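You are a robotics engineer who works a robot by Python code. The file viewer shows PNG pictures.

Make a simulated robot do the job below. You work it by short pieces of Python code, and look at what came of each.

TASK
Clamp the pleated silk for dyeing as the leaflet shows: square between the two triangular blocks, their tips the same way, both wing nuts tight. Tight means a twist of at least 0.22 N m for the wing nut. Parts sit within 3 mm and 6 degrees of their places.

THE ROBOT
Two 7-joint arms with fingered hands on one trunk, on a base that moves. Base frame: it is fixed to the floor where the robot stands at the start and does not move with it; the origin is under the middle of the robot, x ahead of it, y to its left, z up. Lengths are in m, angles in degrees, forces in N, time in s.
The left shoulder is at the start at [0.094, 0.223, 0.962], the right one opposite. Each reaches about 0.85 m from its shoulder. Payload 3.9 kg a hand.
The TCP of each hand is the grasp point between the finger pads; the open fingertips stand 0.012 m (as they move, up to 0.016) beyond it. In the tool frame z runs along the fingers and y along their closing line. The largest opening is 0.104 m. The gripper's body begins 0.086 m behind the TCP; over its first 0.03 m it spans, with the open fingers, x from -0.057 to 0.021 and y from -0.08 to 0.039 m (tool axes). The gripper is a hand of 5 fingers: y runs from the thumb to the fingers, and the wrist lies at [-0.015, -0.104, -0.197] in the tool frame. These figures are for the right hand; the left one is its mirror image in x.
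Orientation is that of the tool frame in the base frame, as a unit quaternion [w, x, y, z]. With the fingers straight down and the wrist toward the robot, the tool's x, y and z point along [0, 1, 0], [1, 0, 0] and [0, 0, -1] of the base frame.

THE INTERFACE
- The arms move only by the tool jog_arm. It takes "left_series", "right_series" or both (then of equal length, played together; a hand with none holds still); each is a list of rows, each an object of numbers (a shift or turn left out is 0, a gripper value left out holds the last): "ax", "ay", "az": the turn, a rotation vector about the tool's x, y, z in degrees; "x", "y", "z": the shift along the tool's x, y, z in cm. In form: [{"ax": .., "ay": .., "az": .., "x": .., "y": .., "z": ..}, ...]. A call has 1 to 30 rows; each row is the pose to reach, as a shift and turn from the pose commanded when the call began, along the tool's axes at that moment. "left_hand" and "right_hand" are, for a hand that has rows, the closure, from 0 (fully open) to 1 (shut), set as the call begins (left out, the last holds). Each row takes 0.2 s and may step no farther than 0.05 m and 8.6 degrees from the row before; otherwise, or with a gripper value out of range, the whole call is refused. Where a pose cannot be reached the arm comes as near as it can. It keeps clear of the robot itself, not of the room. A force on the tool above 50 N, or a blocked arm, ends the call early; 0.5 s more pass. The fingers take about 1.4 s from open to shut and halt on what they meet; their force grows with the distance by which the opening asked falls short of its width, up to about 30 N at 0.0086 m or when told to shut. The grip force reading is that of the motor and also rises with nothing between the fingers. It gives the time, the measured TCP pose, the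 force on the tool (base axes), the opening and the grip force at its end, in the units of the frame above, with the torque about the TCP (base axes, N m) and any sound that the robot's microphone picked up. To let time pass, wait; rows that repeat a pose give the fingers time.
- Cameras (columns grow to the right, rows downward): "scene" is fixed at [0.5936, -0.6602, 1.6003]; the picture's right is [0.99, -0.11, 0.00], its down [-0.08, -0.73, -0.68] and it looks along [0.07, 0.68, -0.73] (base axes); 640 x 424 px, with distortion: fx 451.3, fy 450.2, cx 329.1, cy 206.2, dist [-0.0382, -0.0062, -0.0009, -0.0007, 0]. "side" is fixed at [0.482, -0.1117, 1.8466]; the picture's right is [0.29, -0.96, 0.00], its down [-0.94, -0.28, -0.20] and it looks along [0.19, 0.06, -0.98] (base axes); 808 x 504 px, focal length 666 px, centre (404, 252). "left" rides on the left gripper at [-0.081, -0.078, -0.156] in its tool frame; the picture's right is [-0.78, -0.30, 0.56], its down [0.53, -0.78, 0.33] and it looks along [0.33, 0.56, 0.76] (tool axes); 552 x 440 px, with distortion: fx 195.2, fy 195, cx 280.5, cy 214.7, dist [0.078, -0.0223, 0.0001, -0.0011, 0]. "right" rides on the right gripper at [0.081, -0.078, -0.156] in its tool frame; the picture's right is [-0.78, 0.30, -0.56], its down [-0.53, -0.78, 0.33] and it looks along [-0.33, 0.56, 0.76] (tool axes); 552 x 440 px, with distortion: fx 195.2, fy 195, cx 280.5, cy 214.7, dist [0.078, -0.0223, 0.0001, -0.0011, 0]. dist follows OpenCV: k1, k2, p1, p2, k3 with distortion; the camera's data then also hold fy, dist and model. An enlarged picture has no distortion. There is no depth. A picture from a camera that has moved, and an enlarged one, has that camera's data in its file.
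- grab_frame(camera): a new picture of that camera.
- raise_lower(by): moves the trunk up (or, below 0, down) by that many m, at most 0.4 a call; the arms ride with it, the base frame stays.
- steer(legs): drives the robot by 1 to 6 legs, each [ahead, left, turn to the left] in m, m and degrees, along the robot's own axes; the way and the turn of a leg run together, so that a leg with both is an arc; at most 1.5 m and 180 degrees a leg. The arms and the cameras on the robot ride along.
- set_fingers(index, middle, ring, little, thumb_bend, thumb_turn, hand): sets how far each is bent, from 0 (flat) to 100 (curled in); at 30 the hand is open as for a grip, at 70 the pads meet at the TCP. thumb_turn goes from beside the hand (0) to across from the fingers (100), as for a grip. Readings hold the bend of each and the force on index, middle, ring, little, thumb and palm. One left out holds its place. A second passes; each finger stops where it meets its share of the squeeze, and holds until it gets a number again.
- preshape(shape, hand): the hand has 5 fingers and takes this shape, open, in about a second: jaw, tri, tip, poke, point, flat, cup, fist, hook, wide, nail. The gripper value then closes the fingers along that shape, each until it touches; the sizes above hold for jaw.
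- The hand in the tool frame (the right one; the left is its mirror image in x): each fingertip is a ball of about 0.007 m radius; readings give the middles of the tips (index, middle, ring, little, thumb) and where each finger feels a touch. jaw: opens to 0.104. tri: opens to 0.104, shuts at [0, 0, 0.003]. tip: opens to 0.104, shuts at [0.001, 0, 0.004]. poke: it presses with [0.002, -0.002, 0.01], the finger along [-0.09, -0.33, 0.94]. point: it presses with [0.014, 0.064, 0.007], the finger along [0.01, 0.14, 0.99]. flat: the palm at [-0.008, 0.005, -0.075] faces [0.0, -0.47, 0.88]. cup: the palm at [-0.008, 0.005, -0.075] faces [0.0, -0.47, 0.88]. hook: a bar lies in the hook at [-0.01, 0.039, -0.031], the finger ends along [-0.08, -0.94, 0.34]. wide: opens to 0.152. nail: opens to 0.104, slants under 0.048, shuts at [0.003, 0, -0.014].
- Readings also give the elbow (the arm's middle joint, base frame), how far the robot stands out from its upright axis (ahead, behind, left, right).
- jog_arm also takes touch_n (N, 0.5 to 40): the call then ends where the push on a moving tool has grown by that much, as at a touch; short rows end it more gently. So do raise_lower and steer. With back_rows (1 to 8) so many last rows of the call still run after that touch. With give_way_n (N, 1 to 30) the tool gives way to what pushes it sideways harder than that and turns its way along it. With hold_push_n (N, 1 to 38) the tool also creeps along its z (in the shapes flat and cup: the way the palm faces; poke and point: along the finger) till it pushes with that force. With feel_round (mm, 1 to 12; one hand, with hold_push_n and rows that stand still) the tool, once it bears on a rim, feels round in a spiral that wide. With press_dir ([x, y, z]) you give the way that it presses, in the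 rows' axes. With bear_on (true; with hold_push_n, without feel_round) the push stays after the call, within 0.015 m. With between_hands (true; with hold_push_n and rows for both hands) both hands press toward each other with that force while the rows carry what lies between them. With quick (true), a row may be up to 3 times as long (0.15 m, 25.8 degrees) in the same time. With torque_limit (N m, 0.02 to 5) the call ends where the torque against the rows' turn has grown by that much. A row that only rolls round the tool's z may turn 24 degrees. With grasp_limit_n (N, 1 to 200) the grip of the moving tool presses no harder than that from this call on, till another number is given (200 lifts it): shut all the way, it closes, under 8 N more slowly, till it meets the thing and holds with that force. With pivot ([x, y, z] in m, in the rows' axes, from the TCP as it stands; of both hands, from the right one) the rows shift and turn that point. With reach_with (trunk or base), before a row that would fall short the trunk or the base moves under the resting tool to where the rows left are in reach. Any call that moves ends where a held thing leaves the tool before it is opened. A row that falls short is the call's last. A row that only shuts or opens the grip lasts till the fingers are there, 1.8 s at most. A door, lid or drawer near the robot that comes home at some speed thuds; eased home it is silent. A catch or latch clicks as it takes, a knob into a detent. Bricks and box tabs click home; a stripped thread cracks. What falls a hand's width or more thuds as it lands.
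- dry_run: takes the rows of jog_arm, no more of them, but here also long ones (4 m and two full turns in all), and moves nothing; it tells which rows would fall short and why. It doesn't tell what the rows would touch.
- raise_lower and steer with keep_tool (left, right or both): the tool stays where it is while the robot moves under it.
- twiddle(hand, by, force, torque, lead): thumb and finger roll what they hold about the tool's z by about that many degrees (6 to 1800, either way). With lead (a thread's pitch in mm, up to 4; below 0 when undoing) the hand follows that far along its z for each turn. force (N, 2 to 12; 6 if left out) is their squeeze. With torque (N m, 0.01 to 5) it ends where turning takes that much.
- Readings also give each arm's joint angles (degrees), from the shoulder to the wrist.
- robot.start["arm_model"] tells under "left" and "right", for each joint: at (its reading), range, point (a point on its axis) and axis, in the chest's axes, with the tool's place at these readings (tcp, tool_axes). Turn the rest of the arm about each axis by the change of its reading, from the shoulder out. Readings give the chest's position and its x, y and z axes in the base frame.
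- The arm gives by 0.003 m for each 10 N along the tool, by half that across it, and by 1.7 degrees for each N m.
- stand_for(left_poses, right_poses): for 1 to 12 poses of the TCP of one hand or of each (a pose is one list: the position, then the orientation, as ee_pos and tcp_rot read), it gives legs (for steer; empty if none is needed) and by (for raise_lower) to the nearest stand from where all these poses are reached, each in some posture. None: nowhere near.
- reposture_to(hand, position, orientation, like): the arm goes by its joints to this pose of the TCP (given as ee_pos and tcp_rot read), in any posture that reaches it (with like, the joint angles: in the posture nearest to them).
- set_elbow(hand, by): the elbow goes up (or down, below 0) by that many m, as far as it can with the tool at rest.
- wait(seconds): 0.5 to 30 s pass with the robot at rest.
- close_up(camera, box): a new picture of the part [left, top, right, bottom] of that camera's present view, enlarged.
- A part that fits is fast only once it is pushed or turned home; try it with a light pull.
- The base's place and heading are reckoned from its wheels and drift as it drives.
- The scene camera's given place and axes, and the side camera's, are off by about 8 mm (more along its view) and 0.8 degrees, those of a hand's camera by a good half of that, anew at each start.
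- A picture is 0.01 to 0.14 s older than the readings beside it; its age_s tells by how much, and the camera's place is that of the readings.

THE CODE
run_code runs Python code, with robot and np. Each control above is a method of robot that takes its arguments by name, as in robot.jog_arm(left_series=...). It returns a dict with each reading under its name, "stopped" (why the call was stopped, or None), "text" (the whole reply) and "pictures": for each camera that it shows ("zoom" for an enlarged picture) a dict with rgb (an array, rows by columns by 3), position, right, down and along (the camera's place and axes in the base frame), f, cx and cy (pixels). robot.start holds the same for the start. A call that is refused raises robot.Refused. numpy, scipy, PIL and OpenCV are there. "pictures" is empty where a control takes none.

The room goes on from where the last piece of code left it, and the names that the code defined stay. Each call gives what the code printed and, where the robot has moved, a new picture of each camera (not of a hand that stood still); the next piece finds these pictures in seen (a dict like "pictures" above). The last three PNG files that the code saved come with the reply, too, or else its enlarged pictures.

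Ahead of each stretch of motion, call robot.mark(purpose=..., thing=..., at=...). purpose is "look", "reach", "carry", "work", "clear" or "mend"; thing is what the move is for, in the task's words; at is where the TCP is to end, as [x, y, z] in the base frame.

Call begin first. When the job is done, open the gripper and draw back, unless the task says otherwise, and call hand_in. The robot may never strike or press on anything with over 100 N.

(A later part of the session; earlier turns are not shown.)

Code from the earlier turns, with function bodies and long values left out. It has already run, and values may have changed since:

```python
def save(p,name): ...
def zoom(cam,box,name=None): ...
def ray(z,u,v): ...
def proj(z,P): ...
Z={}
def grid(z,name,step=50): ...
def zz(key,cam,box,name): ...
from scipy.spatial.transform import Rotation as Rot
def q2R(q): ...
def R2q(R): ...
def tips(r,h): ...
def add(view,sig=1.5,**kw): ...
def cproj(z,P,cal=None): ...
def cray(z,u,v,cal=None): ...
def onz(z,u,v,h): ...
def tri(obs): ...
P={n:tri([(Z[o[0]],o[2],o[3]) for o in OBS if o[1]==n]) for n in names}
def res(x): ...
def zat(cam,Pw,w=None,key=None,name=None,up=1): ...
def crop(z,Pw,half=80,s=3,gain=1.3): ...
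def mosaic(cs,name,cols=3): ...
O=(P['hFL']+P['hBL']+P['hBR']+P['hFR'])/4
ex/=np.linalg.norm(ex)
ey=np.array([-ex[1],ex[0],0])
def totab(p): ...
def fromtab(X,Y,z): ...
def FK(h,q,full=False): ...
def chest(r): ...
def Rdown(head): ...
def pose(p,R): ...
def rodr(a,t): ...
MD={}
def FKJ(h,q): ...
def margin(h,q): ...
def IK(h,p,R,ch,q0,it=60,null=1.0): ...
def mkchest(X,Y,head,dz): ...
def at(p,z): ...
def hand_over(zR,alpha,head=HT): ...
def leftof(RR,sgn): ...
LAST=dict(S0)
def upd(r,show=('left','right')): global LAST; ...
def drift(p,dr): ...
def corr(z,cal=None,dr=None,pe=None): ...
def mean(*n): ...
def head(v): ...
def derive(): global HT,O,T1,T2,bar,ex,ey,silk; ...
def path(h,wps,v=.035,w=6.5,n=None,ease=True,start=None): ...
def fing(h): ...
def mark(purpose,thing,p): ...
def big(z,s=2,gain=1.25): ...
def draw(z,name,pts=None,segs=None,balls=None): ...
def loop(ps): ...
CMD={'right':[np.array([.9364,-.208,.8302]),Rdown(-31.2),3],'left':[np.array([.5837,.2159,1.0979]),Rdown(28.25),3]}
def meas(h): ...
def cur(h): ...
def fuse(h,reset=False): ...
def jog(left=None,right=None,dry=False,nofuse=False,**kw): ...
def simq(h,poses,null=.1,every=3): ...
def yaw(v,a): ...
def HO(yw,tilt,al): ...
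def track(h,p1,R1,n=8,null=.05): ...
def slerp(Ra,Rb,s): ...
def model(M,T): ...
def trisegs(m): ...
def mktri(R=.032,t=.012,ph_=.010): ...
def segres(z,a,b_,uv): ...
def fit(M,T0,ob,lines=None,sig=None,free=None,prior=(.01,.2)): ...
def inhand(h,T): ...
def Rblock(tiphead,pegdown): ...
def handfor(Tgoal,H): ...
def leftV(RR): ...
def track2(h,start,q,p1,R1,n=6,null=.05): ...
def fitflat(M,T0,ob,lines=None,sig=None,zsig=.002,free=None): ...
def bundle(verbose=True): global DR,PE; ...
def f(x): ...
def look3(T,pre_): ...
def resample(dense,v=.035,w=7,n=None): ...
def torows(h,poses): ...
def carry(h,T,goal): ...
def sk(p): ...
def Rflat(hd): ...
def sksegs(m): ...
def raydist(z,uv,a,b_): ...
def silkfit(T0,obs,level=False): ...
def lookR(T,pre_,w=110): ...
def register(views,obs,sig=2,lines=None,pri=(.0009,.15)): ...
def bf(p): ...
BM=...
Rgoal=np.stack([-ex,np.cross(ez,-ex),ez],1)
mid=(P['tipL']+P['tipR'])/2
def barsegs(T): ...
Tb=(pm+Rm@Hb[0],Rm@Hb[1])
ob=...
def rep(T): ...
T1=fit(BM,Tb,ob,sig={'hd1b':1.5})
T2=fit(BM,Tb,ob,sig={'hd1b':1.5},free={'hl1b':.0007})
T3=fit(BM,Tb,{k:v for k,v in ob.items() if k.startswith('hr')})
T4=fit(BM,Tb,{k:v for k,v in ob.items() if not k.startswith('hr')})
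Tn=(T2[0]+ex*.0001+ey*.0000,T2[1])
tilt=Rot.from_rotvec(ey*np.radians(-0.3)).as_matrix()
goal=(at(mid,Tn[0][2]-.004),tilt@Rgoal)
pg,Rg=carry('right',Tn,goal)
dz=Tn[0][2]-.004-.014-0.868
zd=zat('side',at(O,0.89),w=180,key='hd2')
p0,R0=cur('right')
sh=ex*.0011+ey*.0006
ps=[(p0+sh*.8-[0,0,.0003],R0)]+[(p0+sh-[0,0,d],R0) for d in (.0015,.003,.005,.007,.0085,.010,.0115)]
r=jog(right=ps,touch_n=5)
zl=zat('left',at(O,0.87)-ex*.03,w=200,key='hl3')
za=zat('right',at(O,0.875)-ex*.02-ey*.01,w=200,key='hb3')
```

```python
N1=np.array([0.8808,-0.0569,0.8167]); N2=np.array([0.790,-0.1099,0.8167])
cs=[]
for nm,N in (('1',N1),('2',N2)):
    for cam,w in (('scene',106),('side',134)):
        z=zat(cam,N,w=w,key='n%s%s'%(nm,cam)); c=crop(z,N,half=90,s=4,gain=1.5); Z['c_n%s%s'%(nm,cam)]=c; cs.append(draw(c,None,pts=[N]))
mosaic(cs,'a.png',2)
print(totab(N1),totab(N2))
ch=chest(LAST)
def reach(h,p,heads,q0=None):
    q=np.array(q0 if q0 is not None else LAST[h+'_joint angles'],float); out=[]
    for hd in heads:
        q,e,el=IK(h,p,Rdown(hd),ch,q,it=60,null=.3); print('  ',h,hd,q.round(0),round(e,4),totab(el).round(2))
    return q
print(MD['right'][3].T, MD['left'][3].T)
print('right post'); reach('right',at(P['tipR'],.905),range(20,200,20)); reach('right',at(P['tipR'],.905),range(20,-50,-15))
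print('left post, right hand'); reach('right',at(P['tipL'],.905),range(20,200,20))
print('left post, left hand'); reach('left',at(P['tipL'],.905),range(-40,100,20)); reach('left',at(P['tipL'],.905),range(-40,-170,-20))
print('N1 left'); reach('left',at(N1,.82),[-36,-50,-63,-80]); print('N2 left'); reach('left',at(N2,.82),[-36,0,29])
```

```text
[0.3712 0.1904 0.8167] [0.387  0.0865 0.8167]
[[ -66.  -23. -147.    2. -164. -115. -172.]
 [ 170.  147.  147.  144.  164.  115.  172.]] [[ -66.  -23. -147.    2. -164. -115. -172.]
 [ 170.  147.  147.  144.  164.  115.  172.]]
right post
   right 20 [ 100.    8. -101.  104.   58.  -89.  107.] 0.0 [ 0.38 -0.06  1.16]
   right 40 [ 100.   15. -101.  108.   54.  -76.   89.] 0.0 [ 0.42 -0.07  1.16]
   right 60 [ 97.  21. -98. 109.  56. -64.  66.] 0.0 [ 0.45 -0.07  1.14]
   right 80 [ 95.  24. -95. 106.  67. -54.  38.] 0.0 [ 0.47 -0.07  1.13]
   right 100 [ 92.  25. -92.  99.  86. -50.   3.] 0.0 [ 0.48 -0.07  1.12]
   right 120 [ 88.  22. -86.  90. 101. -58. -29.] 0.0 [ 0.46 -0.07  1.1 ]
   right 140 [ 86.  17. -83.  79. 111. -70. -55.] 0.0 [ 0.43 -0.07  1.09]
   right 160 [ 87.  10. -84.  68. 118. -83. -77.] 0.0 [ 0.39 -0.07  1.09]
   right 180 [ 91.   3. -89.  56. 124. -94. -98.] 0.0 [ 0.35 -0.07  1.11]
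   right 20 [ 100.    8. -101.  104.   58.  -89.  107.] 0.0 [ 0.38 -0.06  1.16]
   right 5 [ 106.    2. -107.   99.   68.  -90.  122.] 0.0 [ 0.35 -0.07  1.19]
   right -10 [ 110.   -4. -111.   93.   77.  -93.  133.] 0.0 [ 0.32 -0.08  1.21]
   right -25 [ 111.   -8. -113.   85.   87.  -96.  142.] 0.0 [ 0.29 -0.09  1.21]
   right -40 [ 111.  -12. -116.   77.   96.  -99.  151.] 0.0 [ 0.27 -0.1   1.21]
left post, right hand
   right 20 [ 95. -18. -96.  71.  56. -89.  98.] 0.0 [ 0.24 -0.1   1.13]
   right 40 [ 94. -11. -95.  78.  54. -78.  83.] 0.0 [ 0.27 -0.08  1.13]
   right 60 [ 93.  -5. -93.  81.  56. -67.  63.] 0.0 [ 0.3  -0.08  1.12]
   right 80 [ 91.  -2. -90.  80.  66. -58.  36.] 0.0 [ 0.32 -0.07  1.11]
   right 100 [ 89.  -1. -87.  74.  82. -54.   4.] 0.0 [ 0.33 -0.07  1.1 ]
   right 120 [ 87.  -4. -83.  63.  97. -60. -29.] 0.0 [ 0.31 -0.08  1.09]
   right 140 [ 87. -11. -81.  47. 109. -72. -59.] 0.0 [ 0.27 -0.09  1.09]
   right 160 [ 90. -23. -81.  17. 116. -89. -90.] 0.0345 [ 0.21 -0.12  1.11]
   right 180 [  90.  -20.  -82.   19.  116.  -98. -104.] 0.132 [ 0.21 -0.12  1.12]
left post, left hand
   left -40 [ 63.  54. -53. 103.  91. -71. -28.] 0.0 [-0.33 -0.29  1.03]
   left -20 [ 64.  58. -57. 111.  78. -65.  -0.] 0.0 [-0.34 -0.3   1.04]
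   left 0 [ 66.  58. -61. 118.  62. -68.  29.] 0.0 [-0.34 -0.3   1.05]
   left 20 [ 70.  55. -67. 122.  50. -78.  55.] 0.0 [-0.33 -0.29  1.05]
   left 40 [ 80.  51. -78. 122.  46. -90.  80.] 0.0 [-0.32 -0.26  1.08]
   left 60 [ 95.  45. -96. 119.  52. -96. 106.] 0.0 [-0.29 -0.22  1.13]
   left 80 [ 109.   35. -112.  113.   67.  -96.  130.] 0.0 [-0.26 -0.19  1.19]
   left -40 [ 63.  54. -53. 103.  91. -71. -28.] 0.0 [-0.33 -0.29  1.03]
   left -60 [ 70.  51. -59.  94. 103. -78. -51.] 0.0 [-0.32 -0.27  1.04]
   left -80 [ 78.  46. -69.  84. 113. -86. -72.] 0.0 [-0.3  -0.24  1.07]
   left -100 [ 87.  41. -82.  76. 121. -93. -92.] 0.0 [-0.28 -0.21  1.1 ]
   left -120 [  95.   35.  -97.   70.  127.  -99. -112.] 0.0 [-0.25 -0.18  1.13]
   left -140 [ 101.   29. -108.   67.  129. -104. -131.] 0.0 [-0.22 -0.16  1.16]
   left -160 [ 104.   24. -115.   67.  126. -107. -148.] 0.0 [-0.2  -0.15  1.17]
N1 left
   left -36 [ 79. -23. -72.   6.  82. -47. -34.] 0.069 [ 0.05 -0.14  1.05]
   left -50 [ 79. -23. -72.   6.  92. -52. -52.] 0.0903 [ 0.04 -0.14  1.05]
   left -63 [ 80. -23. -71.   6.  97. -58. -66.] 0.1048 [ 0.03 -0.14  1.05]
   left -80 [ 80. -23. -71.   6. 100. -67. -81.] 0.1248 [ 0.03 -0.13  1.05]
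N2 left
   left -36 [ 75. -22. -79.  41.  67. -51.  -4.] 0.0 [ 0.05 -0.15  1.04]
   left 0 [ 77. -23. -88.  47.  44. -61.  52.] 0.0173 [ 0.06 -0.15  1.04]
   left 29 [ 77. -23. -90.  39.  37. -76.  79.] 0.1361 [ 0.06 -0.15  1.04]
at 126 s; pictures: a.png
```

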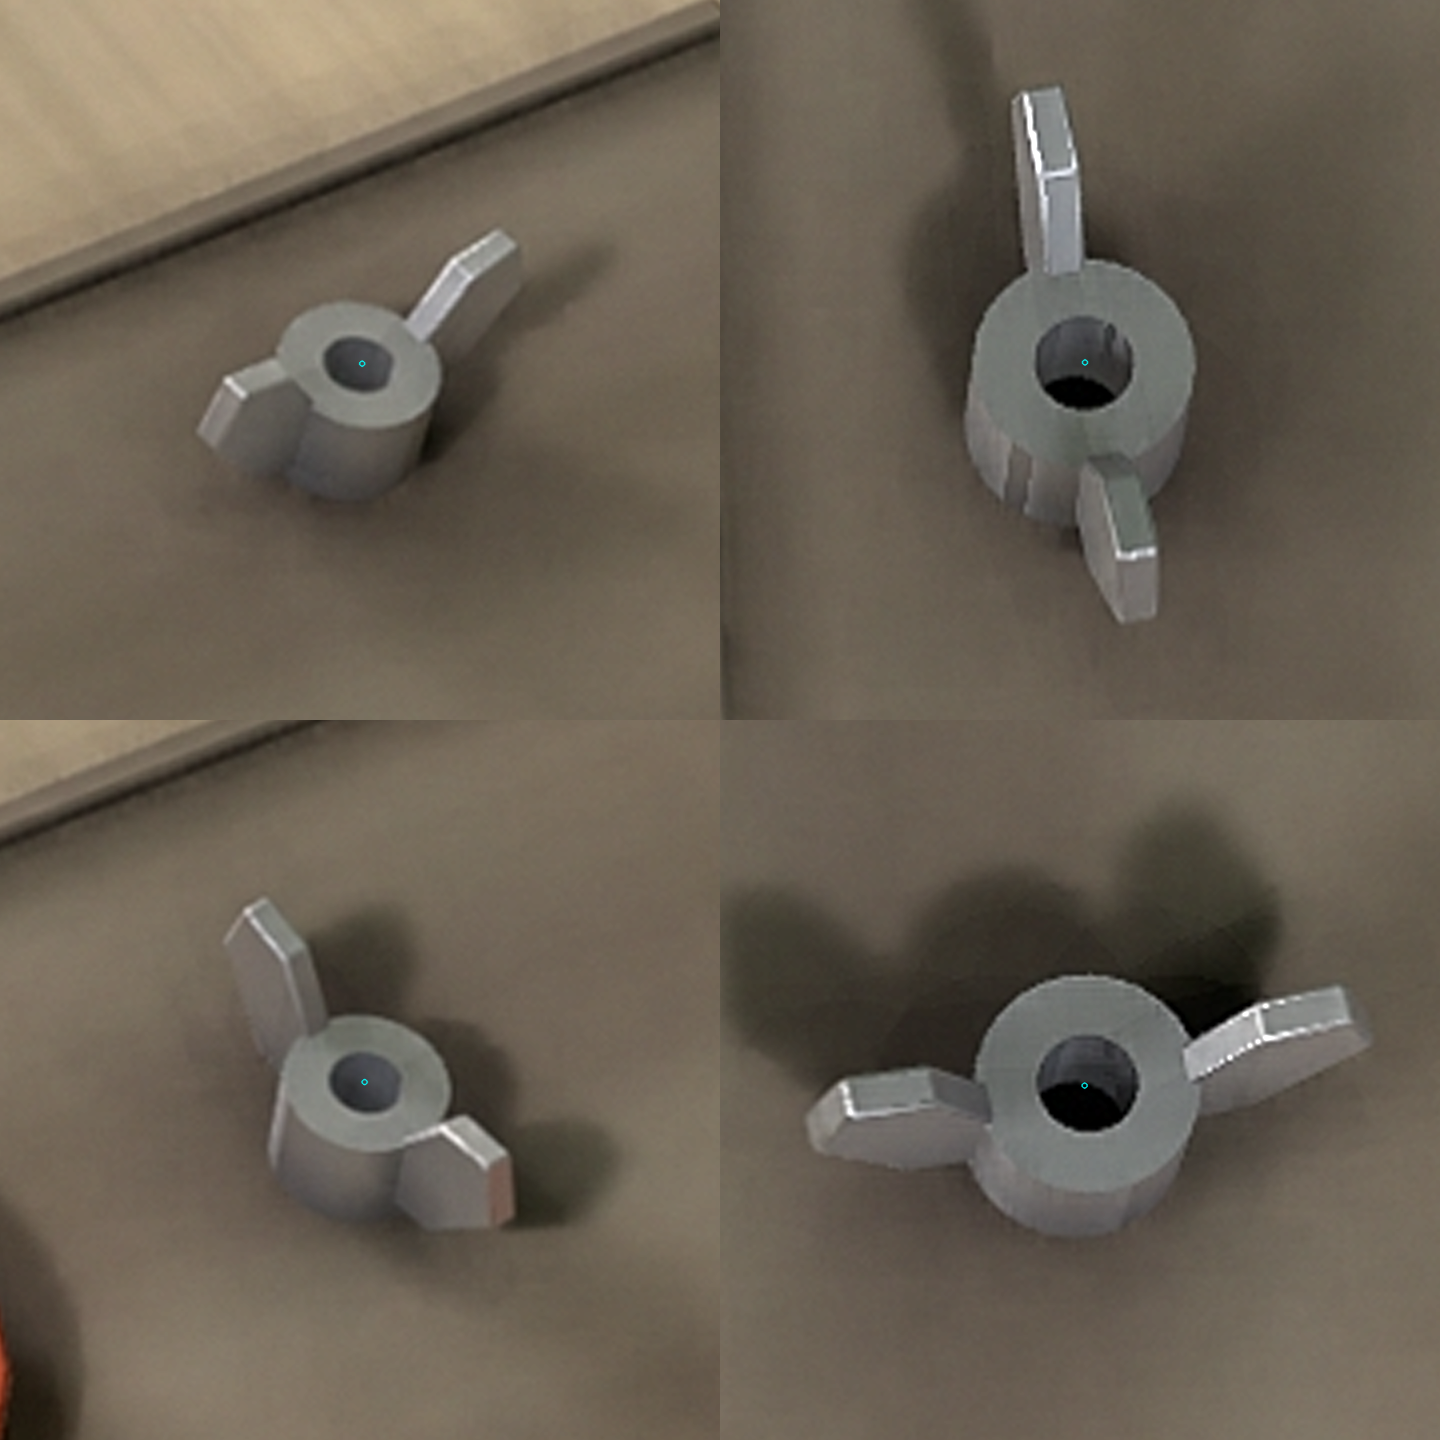

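```python
S1,D1,S2,D2=[Z[k] for k in ('c_n1scene','c_n1side','c_n2scene','c_n2side')]
def rel(p,N): d=p-N; return np.round([np.hypot(d[0],d[1])*1000,head(d),d[2]*1000],1)
n1=tri([(S1,358,364),(D1,364,362)]); n2=tri([(S2,365,362),(D2,368,363)]); print(n1,n2)
for nm,a,b_ in (('near inner',(235,385),(418,554)),('near outer',(205,438),(420,620)),('far inner',(460,269),(340,175)),('far outer',(506,236),(323,89))):
    print(nm,rel(tri([(S1,*a),(D1,*b_)]),n1))
for nm,a,b_ in (('L inner',(295,234),(214,367)),('L outer',(254,182),(128,378)),('R inner',(456,406),(542,301)),('R outer',(499,440),(625,286)),('R low',(502,502),(646,310))):
    print(nm,rel(tri([(S2,*a),(D2,*b_)]),n2))
def ring(c,r,n=24): return [(c+r*np.array([np.cos(a),np.sin(a),0]),c+r*np.array([np.cos(a+2*np.pi/n),np.sin(a+2*np.pi/n),0])) for a in np.arange(n)*2*np.pi/n]
cs=[]
for z,n in ((S1,n1),(D1,n1),(S2,n2),(D2,n2)):
    cs.append(draw(z,None,segs=ring(n,.0075)+ring(n,.0033)+ring(n-[0,0,.011],.0075)))
mosaic(cs,'a.png',2)
```

```text
[ 0.8806 -0.0569  0.8166] [ 0.7901 -0.1101  0.8169]
near inner [  16.9 -153.1    8. ]
near outer [  19.3 -152.8    1.8]
far inner [10.8 26.9  6.9]
far outer [16.6 27.5  8. ]
L inner [ 11.  118.8   6.8]
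L outer [ 16.9 118.7   8.1]
R inner [ 11.3 -60.6   6.2]
R outer [ 16.8 -61.6   7.5]
R low [ 18.8 -62.1   0.7]
at 126 s; pictures: a.png
```

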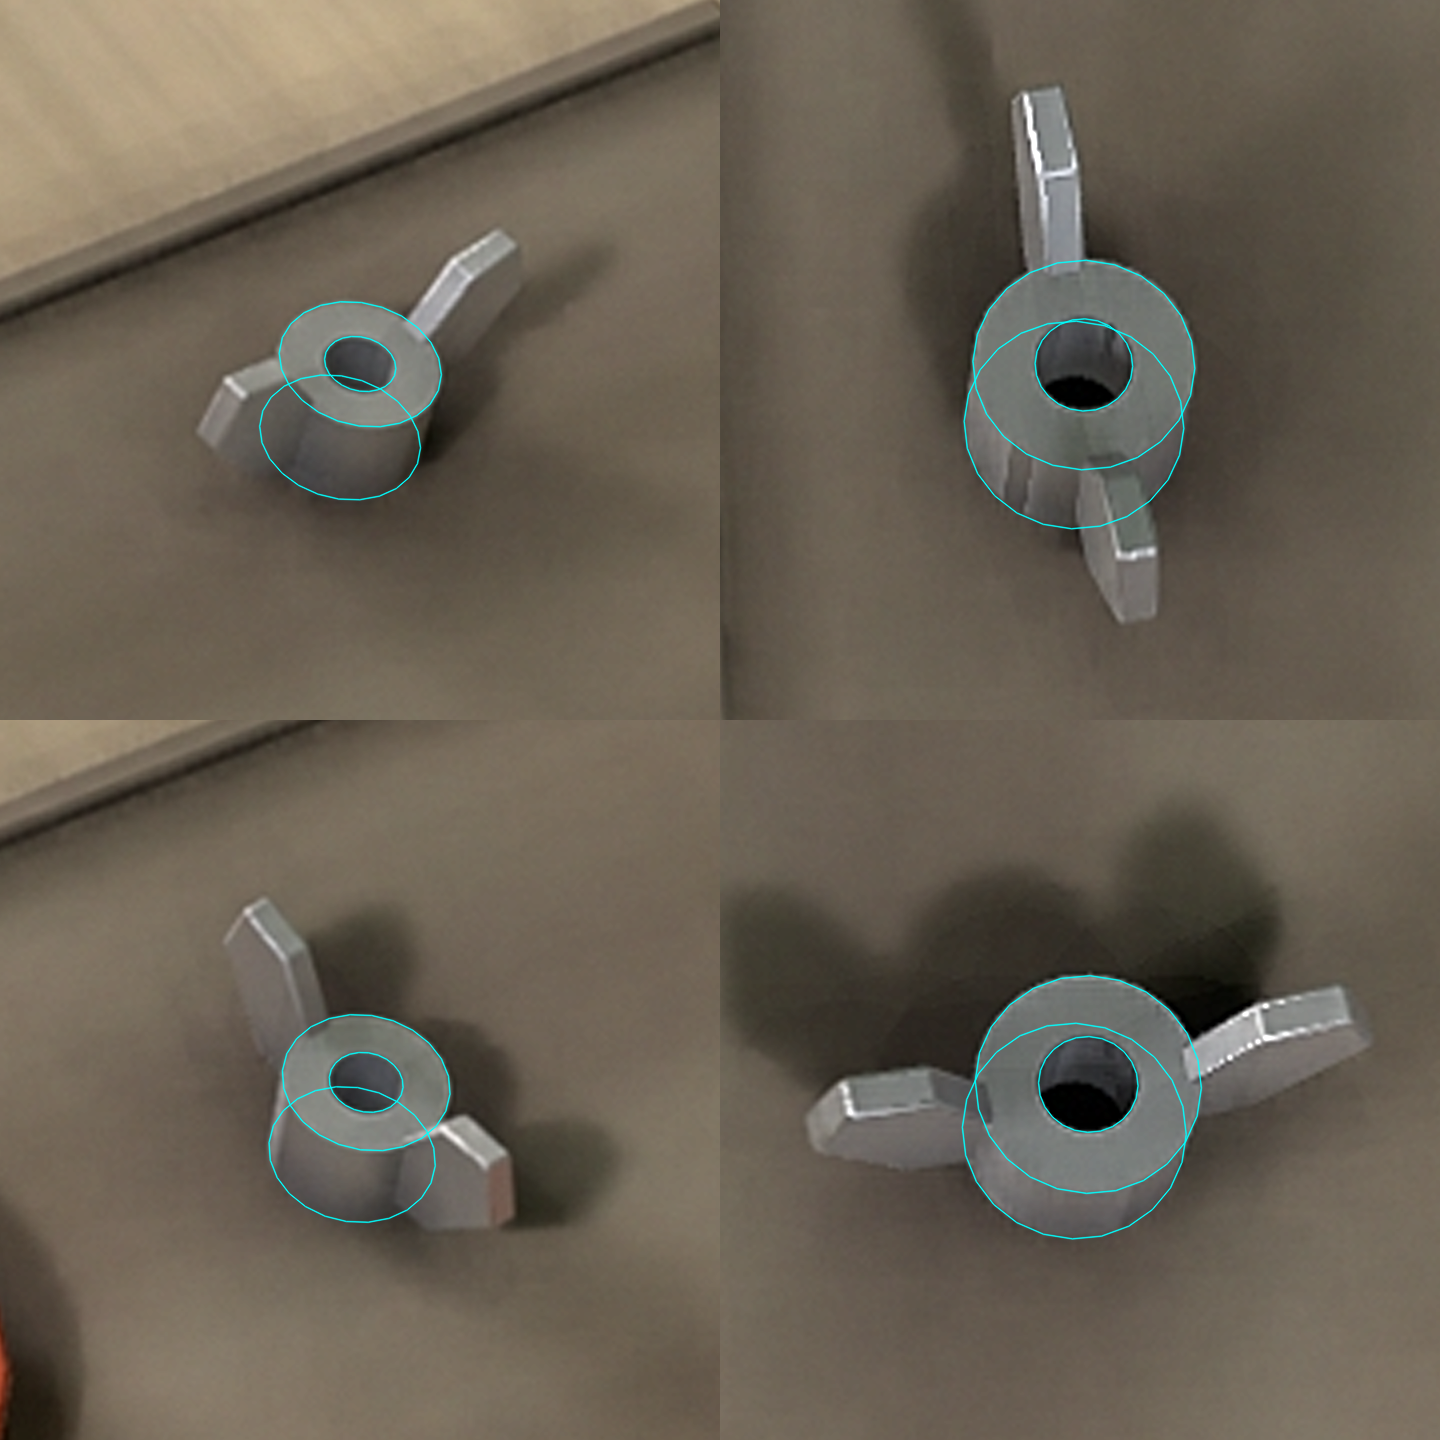

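```python
N1,N2=n1,n2
p0,R0=cur('right'); p0=at(p0,0.8795)
Rn=Rdown(117.0); hov=at(N1,0.852)
wp=[(at(p0,0.915),R0),(fromtab(0.07,0.015,0.94),Rdown(36)),(fromtab(0.29,0.13,0.915),Rdown(98)),(hov,Rn)]
ps=path('right',wp,v=.04,w=7.5,start=(p0,R0)); print(len(ps))
for p,R in ps: print(totab(p).round(3),round(head(R[:,1]),1))
simq('right',ps,every=4)
d=robot.dry_run(right_series=torows('right',ps)); print(d['text'])
if d['text'].startswith('every row'):
    mark('clear','top bar',at(p0,0.915))
    r=jog(right=[cur('right')],right_hand=0.53,nofuse=True); fing('right')
    mark('reach','wing nut',at(N1,0.8185))
    r=jog(right=ps)
    r=robot.preshape(shape='tip',hand='right'); upd(r,['right']); fing('right')
```

```text
17
[-0.    -0.     0.896] 21.9
[0.008 0.001 0.924] 23.4
[0.042 0.008 0.936] 30.1
[0.075 0.017 0.94 ] 37.1
[0.103 0.027 0.94 ] 44.1
[0.128 0.038 0.939] 51.1
[0.153 0.049 0.937] 58.1
[0.176 0.061 0.935] 65.1
[0.199 0.074 0.932] 72.1
[0.223 0.088 0.928] 79.1
[0.246 0.102 0.924] 86.1
[0.271 0.118 0.919] 93.1
[0.298 0.135 0.912] 100.1
[0.325 0.154 0.895] 106.5
[0.349 0.173 0.874] 112.1
[0.364 0.185 0.859] 115.4
[0.371 0.19  0.852] 117.0
   right 0 [ 91.  -3. -93.  90.  50. -93.  99.] 0.0 elbow [ 0.32 -0.07  1.11]
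   right 4 [ 96.  22. -90. 108.  56. -78.  74.] 0.0 elbow [ 0.46 -0.07  1.14]
   right 8 [ 94.  42. -90. 103.  77. -55.  22.] 0.0 elbow [ 0.56 -0.11  1.13]
   right 12 [ 88.  44. -83.  76. 110. -64. -46.] 0.0 elbow [ 0.58 -0.12  1.1 ]
   right 16 [ 84.  29. -79.  32. 118. -84. -90.] 0.0 elbow [ 0.5  -0.09  1.08]
every row is in reach
right fingertips at the last pose, as now bent (base frame): [[0.865, -0.042, 0.847], [0.88, -0.034, 0.847], [0.906, -0.05, 0.917], [0.917, -0.046, 0.922], [0.892, -0.078, 0.848]]
t 129.5 stopped: None
  right p [0.5669, 0.2175, 0.8815] head 22.0 z [-0.008  0.006 -1.   ] F [0.2, 0.1, 0.2] T [-0.02, -0.01, 0.03] gap 0.0485 grip 0.0 q [89.2, -3.0, -93.4, 90.3, 48.5, -92.9, 100.1]
   ["right joints allow a turn about the tool's z of: [60.0, -160.0]"]
right tips [[0.0096, 0.0319, 0.0039], [-0.0088, 0.0321, 0.0043], [-0.0254, -0.0068, -0.0553], [-0.0358, -0.0089, -0.0622], [-0.0001, -0.0325, 0.0025]] bend [51.0, 51.0, 95.0, 96.0, 51.0, 100.0] forces [0.1, 0.0, 0.0, 0.0, 0.1, 0.0]
t 133.4 stopped: None
  right p [0.8837, -0.0591, 0.8518] head 117.1 z [ 0.001  0.002 -1.   ] F [-0.2, -0.3, 0.3] T [0.0, -0.01, -0.01] gap 0.0485 grip 0.0 q [82.8, 30.2, -75.1, 34.4, 114.1, -84.5, -88.7]
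    right meas-cmd mm [ 3.1 -2.2 -0.2] deg [-0.08 -0.14 -0.07]
   ["right joints allow a turn about the tool's z of: [210.0, 0.0]"]
t 134.3 stopped: None
  right p [0.8839, -0.0591, 0.8519] head 117.0 z [ 0.004  0.001 -1.   ] F [-0.2, -0.7, 0.0] T [0.0, -0.01, -0.01] gap 0.099 grip 0.1 q [82.8, 30.2, -75.2, 34.6, 114.0, -84.4, -88.4]
right tips [[0.0001, 0.0575, 0.0024], [-0.0092, -0.0034, -0.0437], [-0.0254, -0.0068, -0.0553], [-0.0358, -0.0089, -0.0622], [0.0005, -0.0591, 0.0018]] bend [31.0, 91.0, 95.0, 96.0, 34.0, 98.0] forces [0.0, 0.1, 0.0, 0.0, 0.0, 0.0]
at 134 s; pictures: scene, right, side
```

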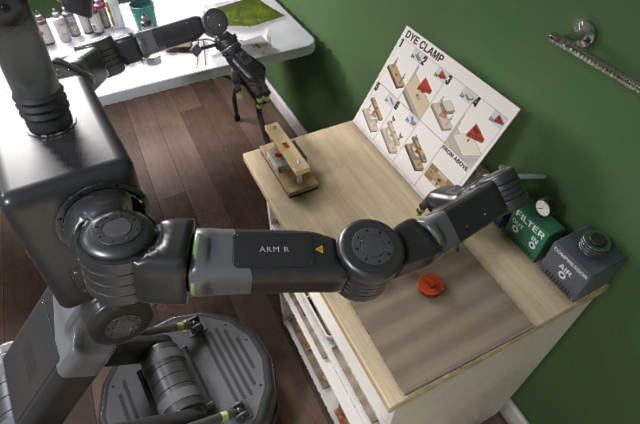

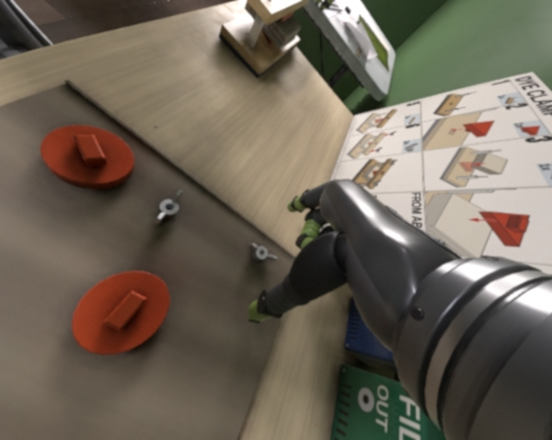

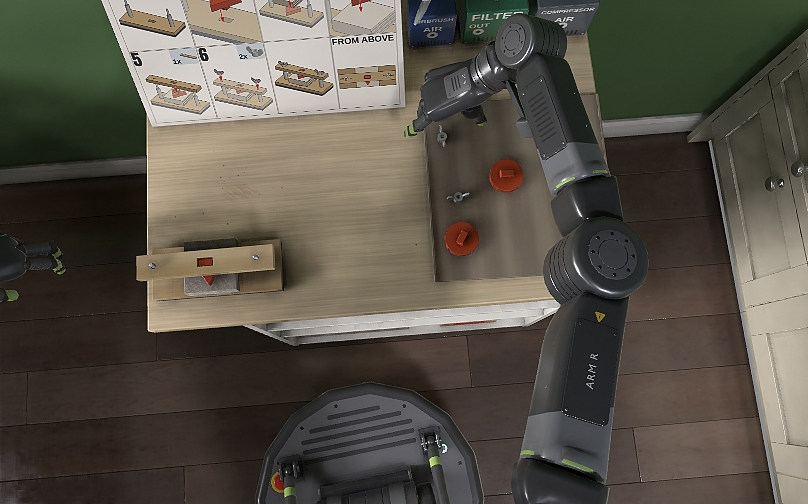

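```python
fuse('right',True); CMD['right'][2]=2
WING=[(.0065,0),(.011,.0067),(.0168,.0079),(.019,.0012),(.013,-.006),(.0075,-.009)]
def nutsegs(c,hd,R=None):
    if R is None:
        a=np.radians(hd); R=np.array([[np.cos(a),-np.sin(a),0],[np.sin(a),np.cos(a),0],[0,0,1]])
    o=np.zeros(3); s=ring(o,.0075)+ring(o,.0033)+ring(o-[0,0,.011],.0075)
    for sg in (1,-1):
        w=[np.array([sg*r,0,z]) for r,z in WING]; s+=list(zip(w[:-1],w[1:]))
    return [(c+R@a,c+R@b) for a,b in s]
z=zat('right',N1,w=92,key='na'); Z['nab']=big(z,2,1.5); draw(Z['nab'],'a.png',segs=nutsegs(N1,27.2))
Tseat=(at(mid,0.882),Rgoal); sg,pt=barsegs(Tseat)
s1=zat('scene',at(O,0.86),w=106,key='st_s2'); s2=zat('side',at(O,0.86),w=160,key='st_d2')
Z['st_s2b']=big(s1,2,1.3); Z['st_d2b']=big(s2,2,1.3)
draw(Z['st_s2b'],'b.png',pts=[P['tipL'],P['tipR']]+pt,segs=sg); draw(Z['st_d2b'],'c.png',pts=[P['tipL'],P['tipR']]+pt,segs=sg)
```

```text
at 134 s; pictures: a.png, b.png, c.png
```

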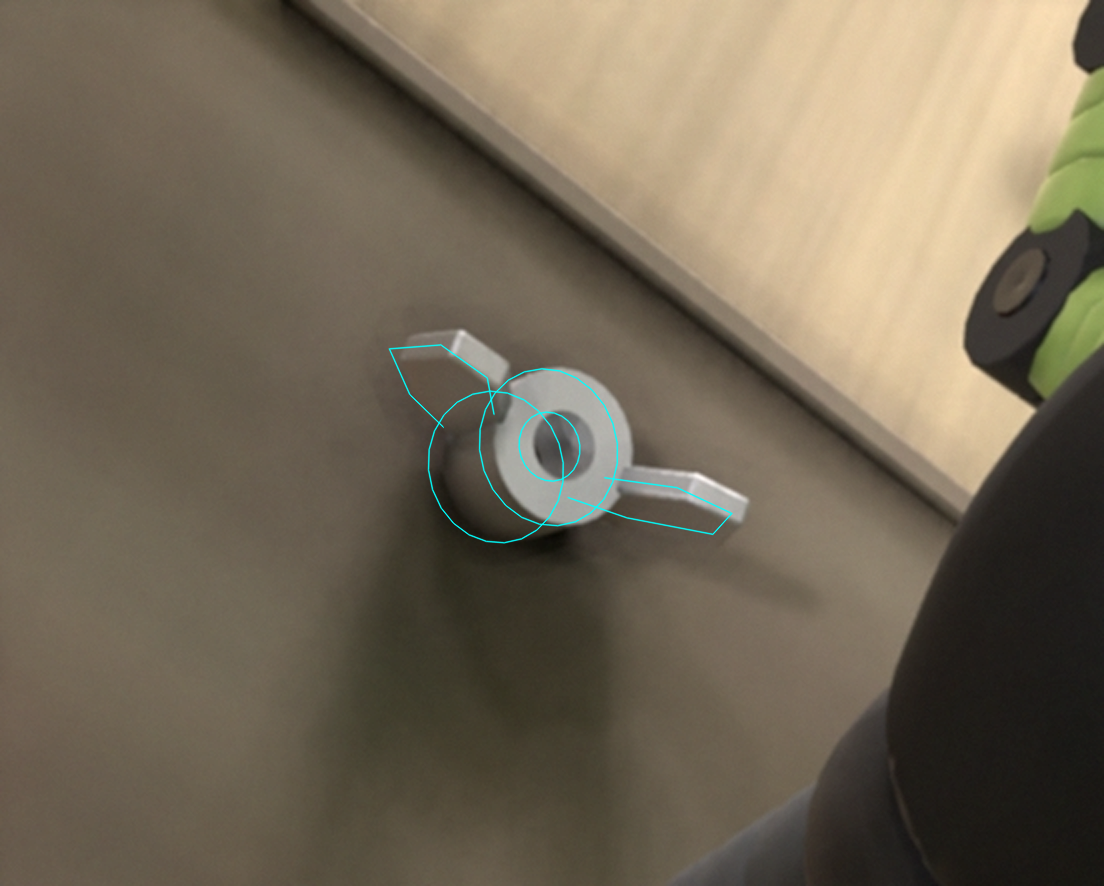

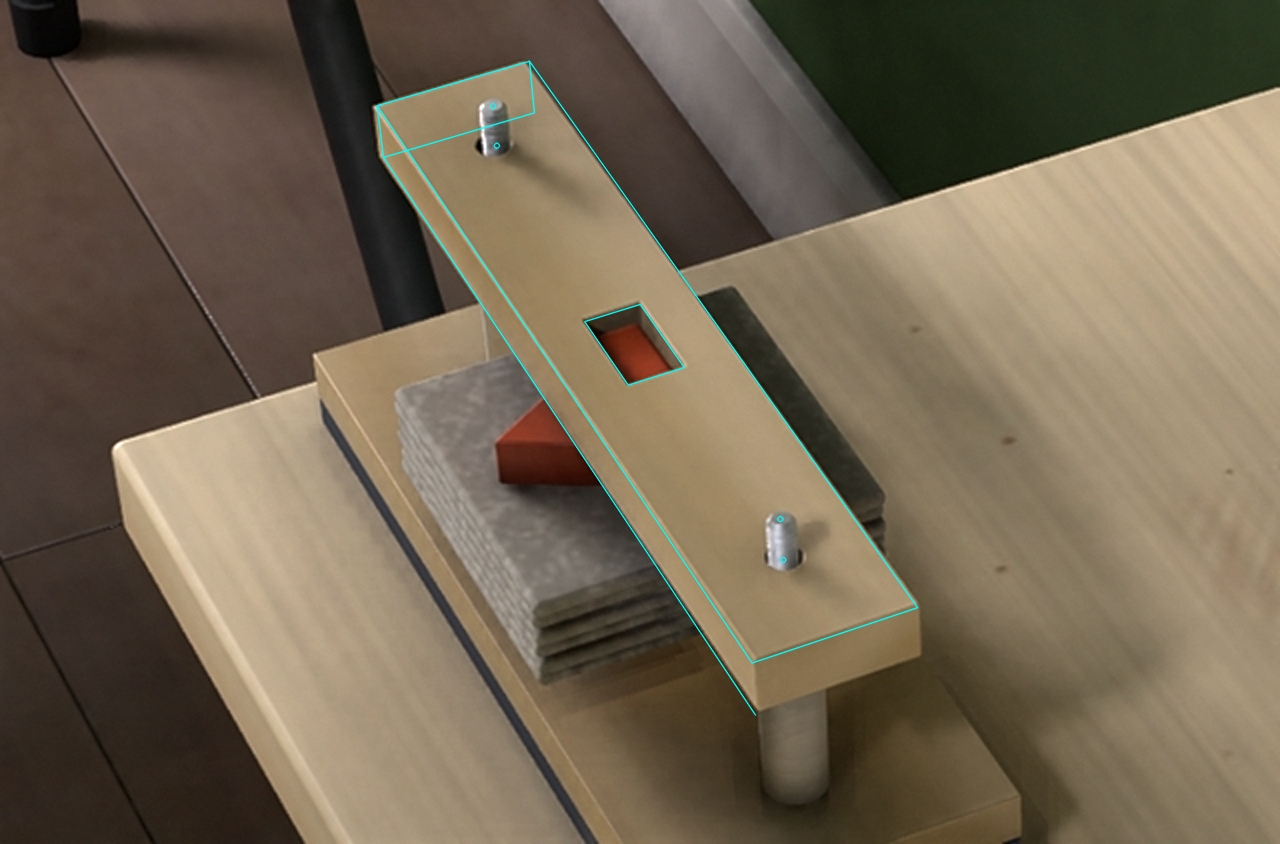

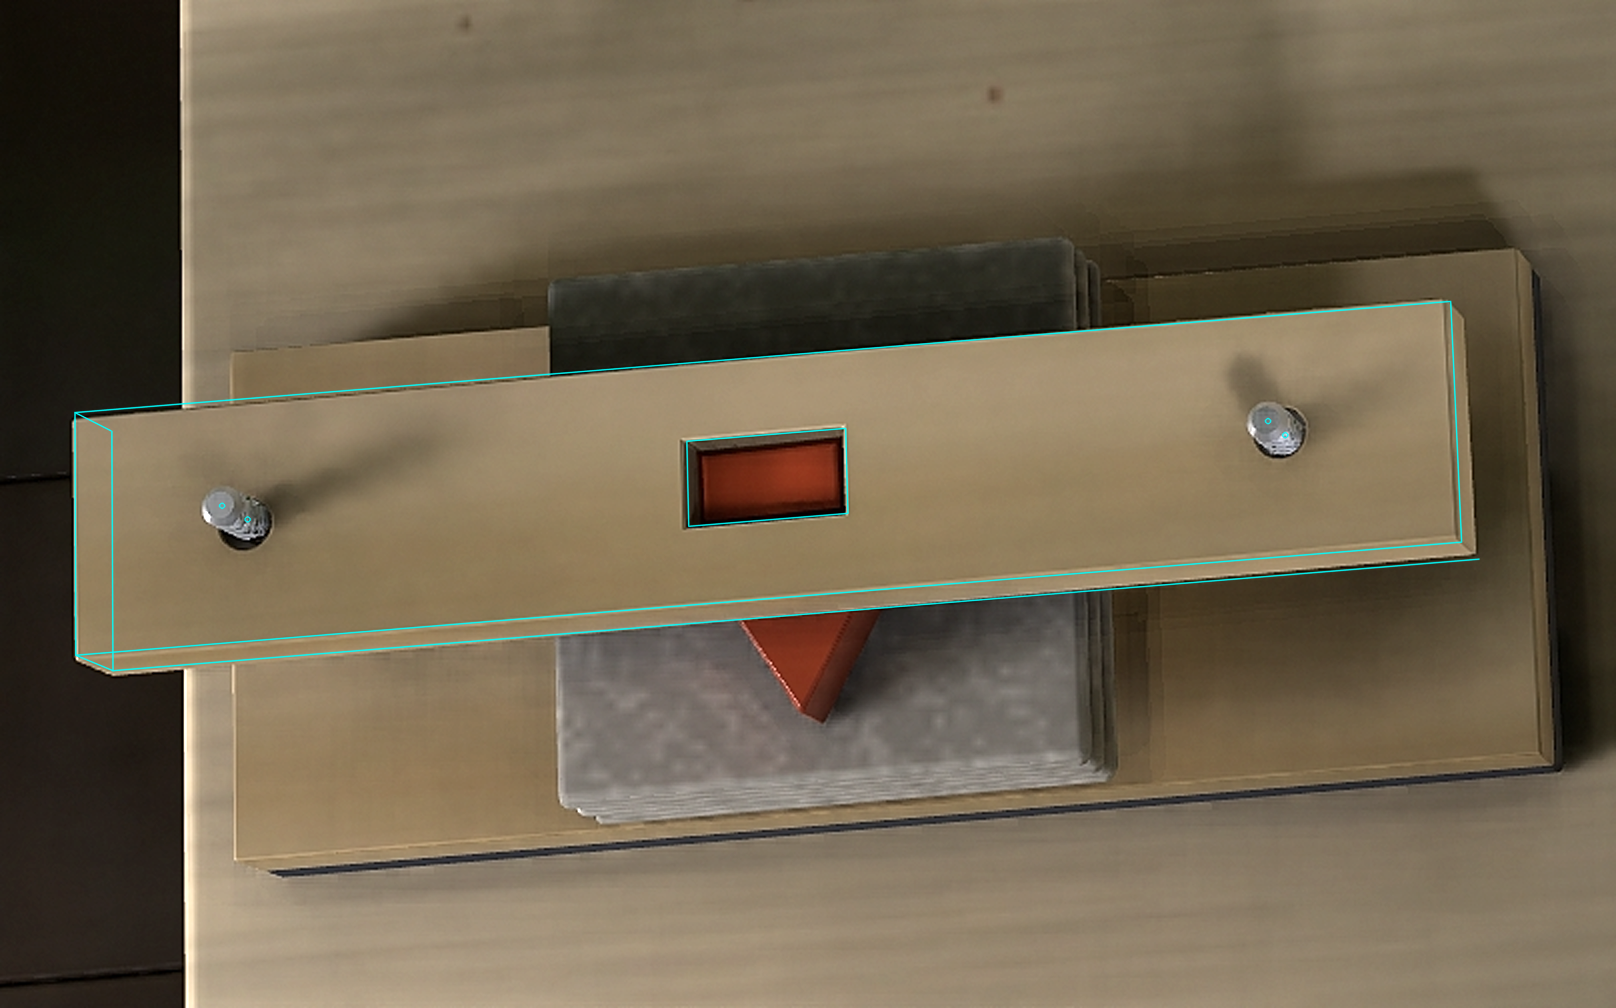

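```python
nh=onz(Z['nab'],564,445,0.8166); p0,R0=cur('right'); print(nh,R0.T@(nh-N1)*1000)
nt=(nh*2+N1)/3
g=at(nt+Rn[:,1]*0.0015,0.8165)
zs=[.848,.843,.838,.833,.828,.824,.821,.819,.8175,.816]
ps=[(at(p0+(g-p0)*min(1,(i+1)/3),z),Rn) for i,z in enumerate(zs)]
r=jog(right=ps,right_hand=0.745,touch_n=1.8,grasp_limit_n=8); fing('right'); print(r.get('right_touch'))
z=zat('right',N1,w=92,key='na'); Z['nab']=big(z,2,1.7); draw(Z['nab'],'a.png',segs=nutsegs(nt,27.2),balls=tips(LAST,'right')[[0,4]])
z=zat('side',N1,w=134,key='nd'); draw(crop(z,N1,half=130,s=3,gain=1.5),'b.png',balls=tips(LAST,'right')[[0,4]])
```

```text
[ 0.8815 -0.0555  0.8166] [-1.4017  0.854   0.0462]
t 136.5 stopped: stopped in row 9 (right hand): the force on the tool changed by as much as was asked; the commanded pose now lies on the row's line, as far along as the tool got
  right p [0.878, -0.0535, 0.8211] head 116.9 z [-0.001 -0.002 -1.   ] F [-0.1, 0.5, 0.6] T [0.03, -0.01, -0.01] gap 0.0221 grip 8.3 q [80.0, 28.0, -76.4, 31.1, 114.9, -82.0, -91.6]
   ["right joints allow a turn about the tool's z of: [210.0, 0.0]", "stopped in row 9 (right hand): the force on the tool changed by as much as was asked; the commanded pose now lies on the row's line, as far along as the tool got"]
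right tips [[0.0018, 0.0122, 0.0024], [-0.009, -0.0041, -0.0522], [-0.0254, -0.0067, -0.0587], [-0.0359, -0.0072, -0.066], [0.0009, -0.0133, 0.0021]] bend [67.0, 96.0, 98.0, 99.0, 62.0, 100.0] forces [2.1, 0.0, 0.1, 0.0, 2.0, 0.0]
[[0.0001, 0.0072, 0.0046], None, None, None, [0.0001, -0.0081, 0.0046]]
at 136 s; pictures: scene, right, side, a.png, b.png
```

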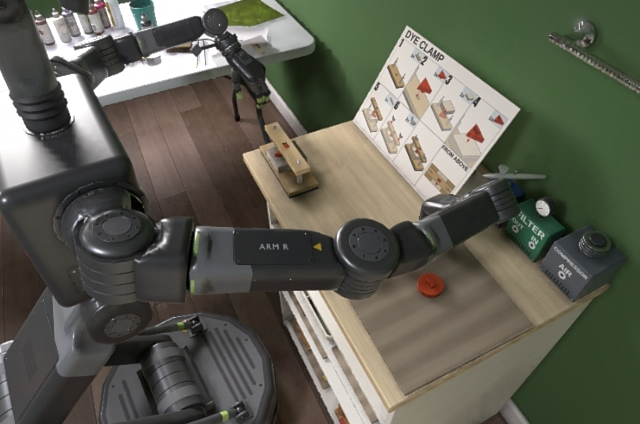

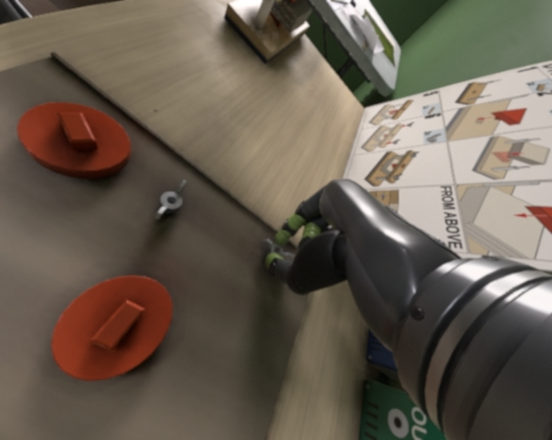

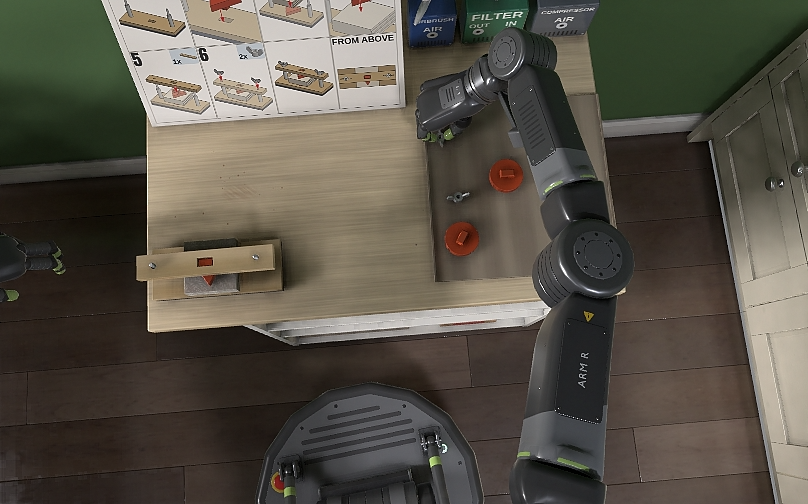

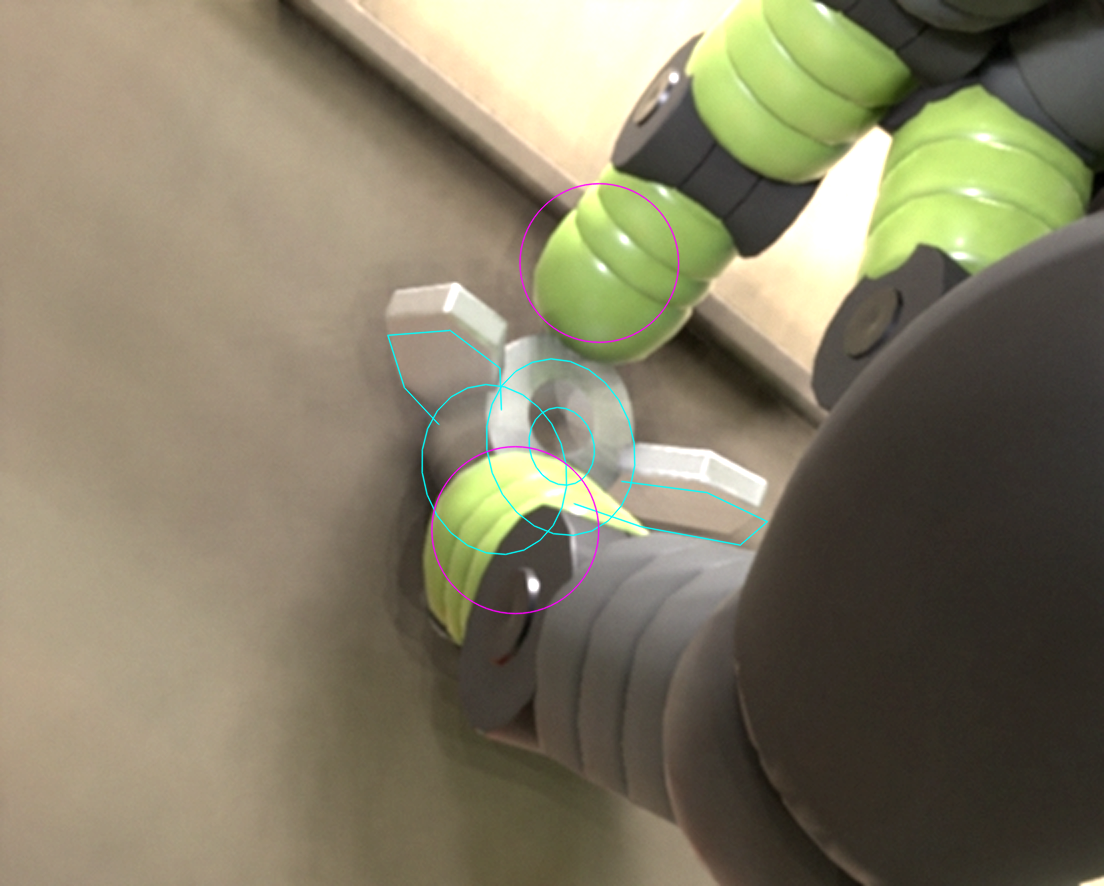

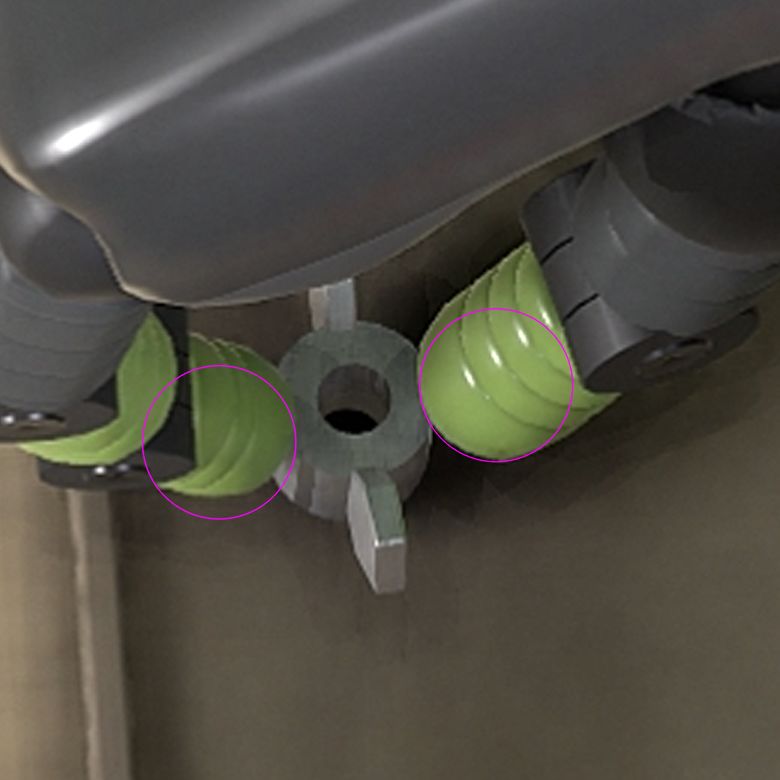

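```python
zs_=crop(Z['nd'],N1,half=130,s=3,gain=1.5); A=Z['nab']
pm,Rm=meas('right')
def tf(p): return (Rm.T@(p-pm)*1000).round(1)
for h in (0.8166,):
    a=onz(zs_,353,399,h); b_=onz(A,560,425,h); print('side',a,(a-N1)*1000,tf(a)); print('hand',b_,tf(b_))
print('tri',tri([(zs_,353,399),(A,560,425)]))
print('rim hand',[tf(onz(A,u,v,.809)) for u,v in ((300,5),(540,195),(810,410))])
print('rim side',[tf(onz(zs_,u,v,.809)) for u,v in ((115,540),(128,770))])
print('wings',[tf(onz(A,u,v,.8245)) for u,v in ((453,296),(758,492))])
print(LAST['text'])
z=zat('scene',N1,w=106,key='ns'); draw(big(z,2,1.5),'a.png')
z=zat('right',N2,w=92,key='n2h'); draw(big(z,2,1.5),'b.png',segs=nutsegs(N2,118.8))
```

```text
side [ 0.8791 -0.0537  0.8166] [-1.5073  3.1339 -0.0416] [-0.9 -0.7  4.5]
hand [ 0.8798 -0.0549  0.8166] [-1.  -2.   4.5]
tri [ 0.8801 -0.0536  0.8145]
rim hand [array([33.5, 23.5, 12.1]), array([ 5.1, 20.4, 12.1]), array([-29.4,  16.5,  12. ])]
rim side [array([ 5.8, 22. , 12.1]), array([27.5, 24.9, 12.1])]
wings [array([15.9, -1. , -3.4]), array([-16.9,  -1.6,  -3.4])]
clock: 136.5
left_ee_pos: [0.4699, 0.462, 0.8617]
left_tcp_rot: [0.0, 0.891, 0.454, 0.001]
left_force: [-0.7, -0.2, -0.9]
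left_ft_torque: [-0.02, 0.0, 0.0]
left_finger_gap: 0.0605
left_grasp_force: 0.1
left_shape: tri
left_bend: [46.0, 46.0, 95.0, 97.0, 47.0, 99.0]
left_finger forces: [0.0, 0.0, 0.0, 0.1, 0.0, 0.0]
left_fingertips: [[-0.0089, 0.0383, 0.0039], [0.0087, 0.0381, 0.004], [0.0265, -0.0077, -0.055], [0.0363, -0.0083, -0.0619], [-0.0009, -0.0382, 0.0036]]
left_joint angles: [52.3, 64.0, -42.9, 80.5, 102.9, -74.2, -59.0]
left_elbow: [0.1134, 0.4121, 1.0394]
right_ee_pos: [0.878, -0.0535, 0.8211]
right_tcp_rot: [-0.001, -0.233, 0.973, -0.001]
right_force: [-0.1, 0.5, 0.6]
right_ft_torque: [0.03, -0.01, -0.01]
right_finger_gap: 0.0221
right_grasp_force: 8.3
right_shape: tip
right_bend: [67.0, 96.0, 98.0, 99.0, 62.0, 100.0]
right_finger forces: [2.1, 0.0, 0.1, 0.0, 2.0, 0.0]
right_fingertips: [[0.0018, 0.0122, 0.0024], [-0.009, -0.0041, -0.0522], [-0.0254, -0.0067, -0.0587], [-0.0359, -0.0072, -0.066], [0.0009, -0.0133, 0.0021]]
right_touch: [[0.0001, 0.0072, 0.0046], -, -, -, [0.0001, -0.0081, 0.0046]]
right_joint angles: [80.0, 28.0, -76.4, 31.1, 114.9, -82.0, -91.6]
right_elbow: [0.6703, -0.2722, 1.0624]
right joints allow a turn about the tool's z of: [210.0, 0.0]
trunk travel left (down, up): [-0.249, 0.142]
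robot x, y, heading: [0.2172, -0.1074, 28.4]
stands out: [0.674, 0.393, 0.582, 0.427]
chest position: [0.212, -0.1135, 1.133]
chest axes: [[0.8791, 0.4706, -0.0758], [-0.472, 0.8816, -0.0008], [0.0665, 0.0365, 0.9971]]
stopped in row 9 (right hand): the force on the tool changed by as much as was asked; the commanded pose now lies on the row's line, as far along as the tool got
at 136 s; pictures: a.png, b.png
```

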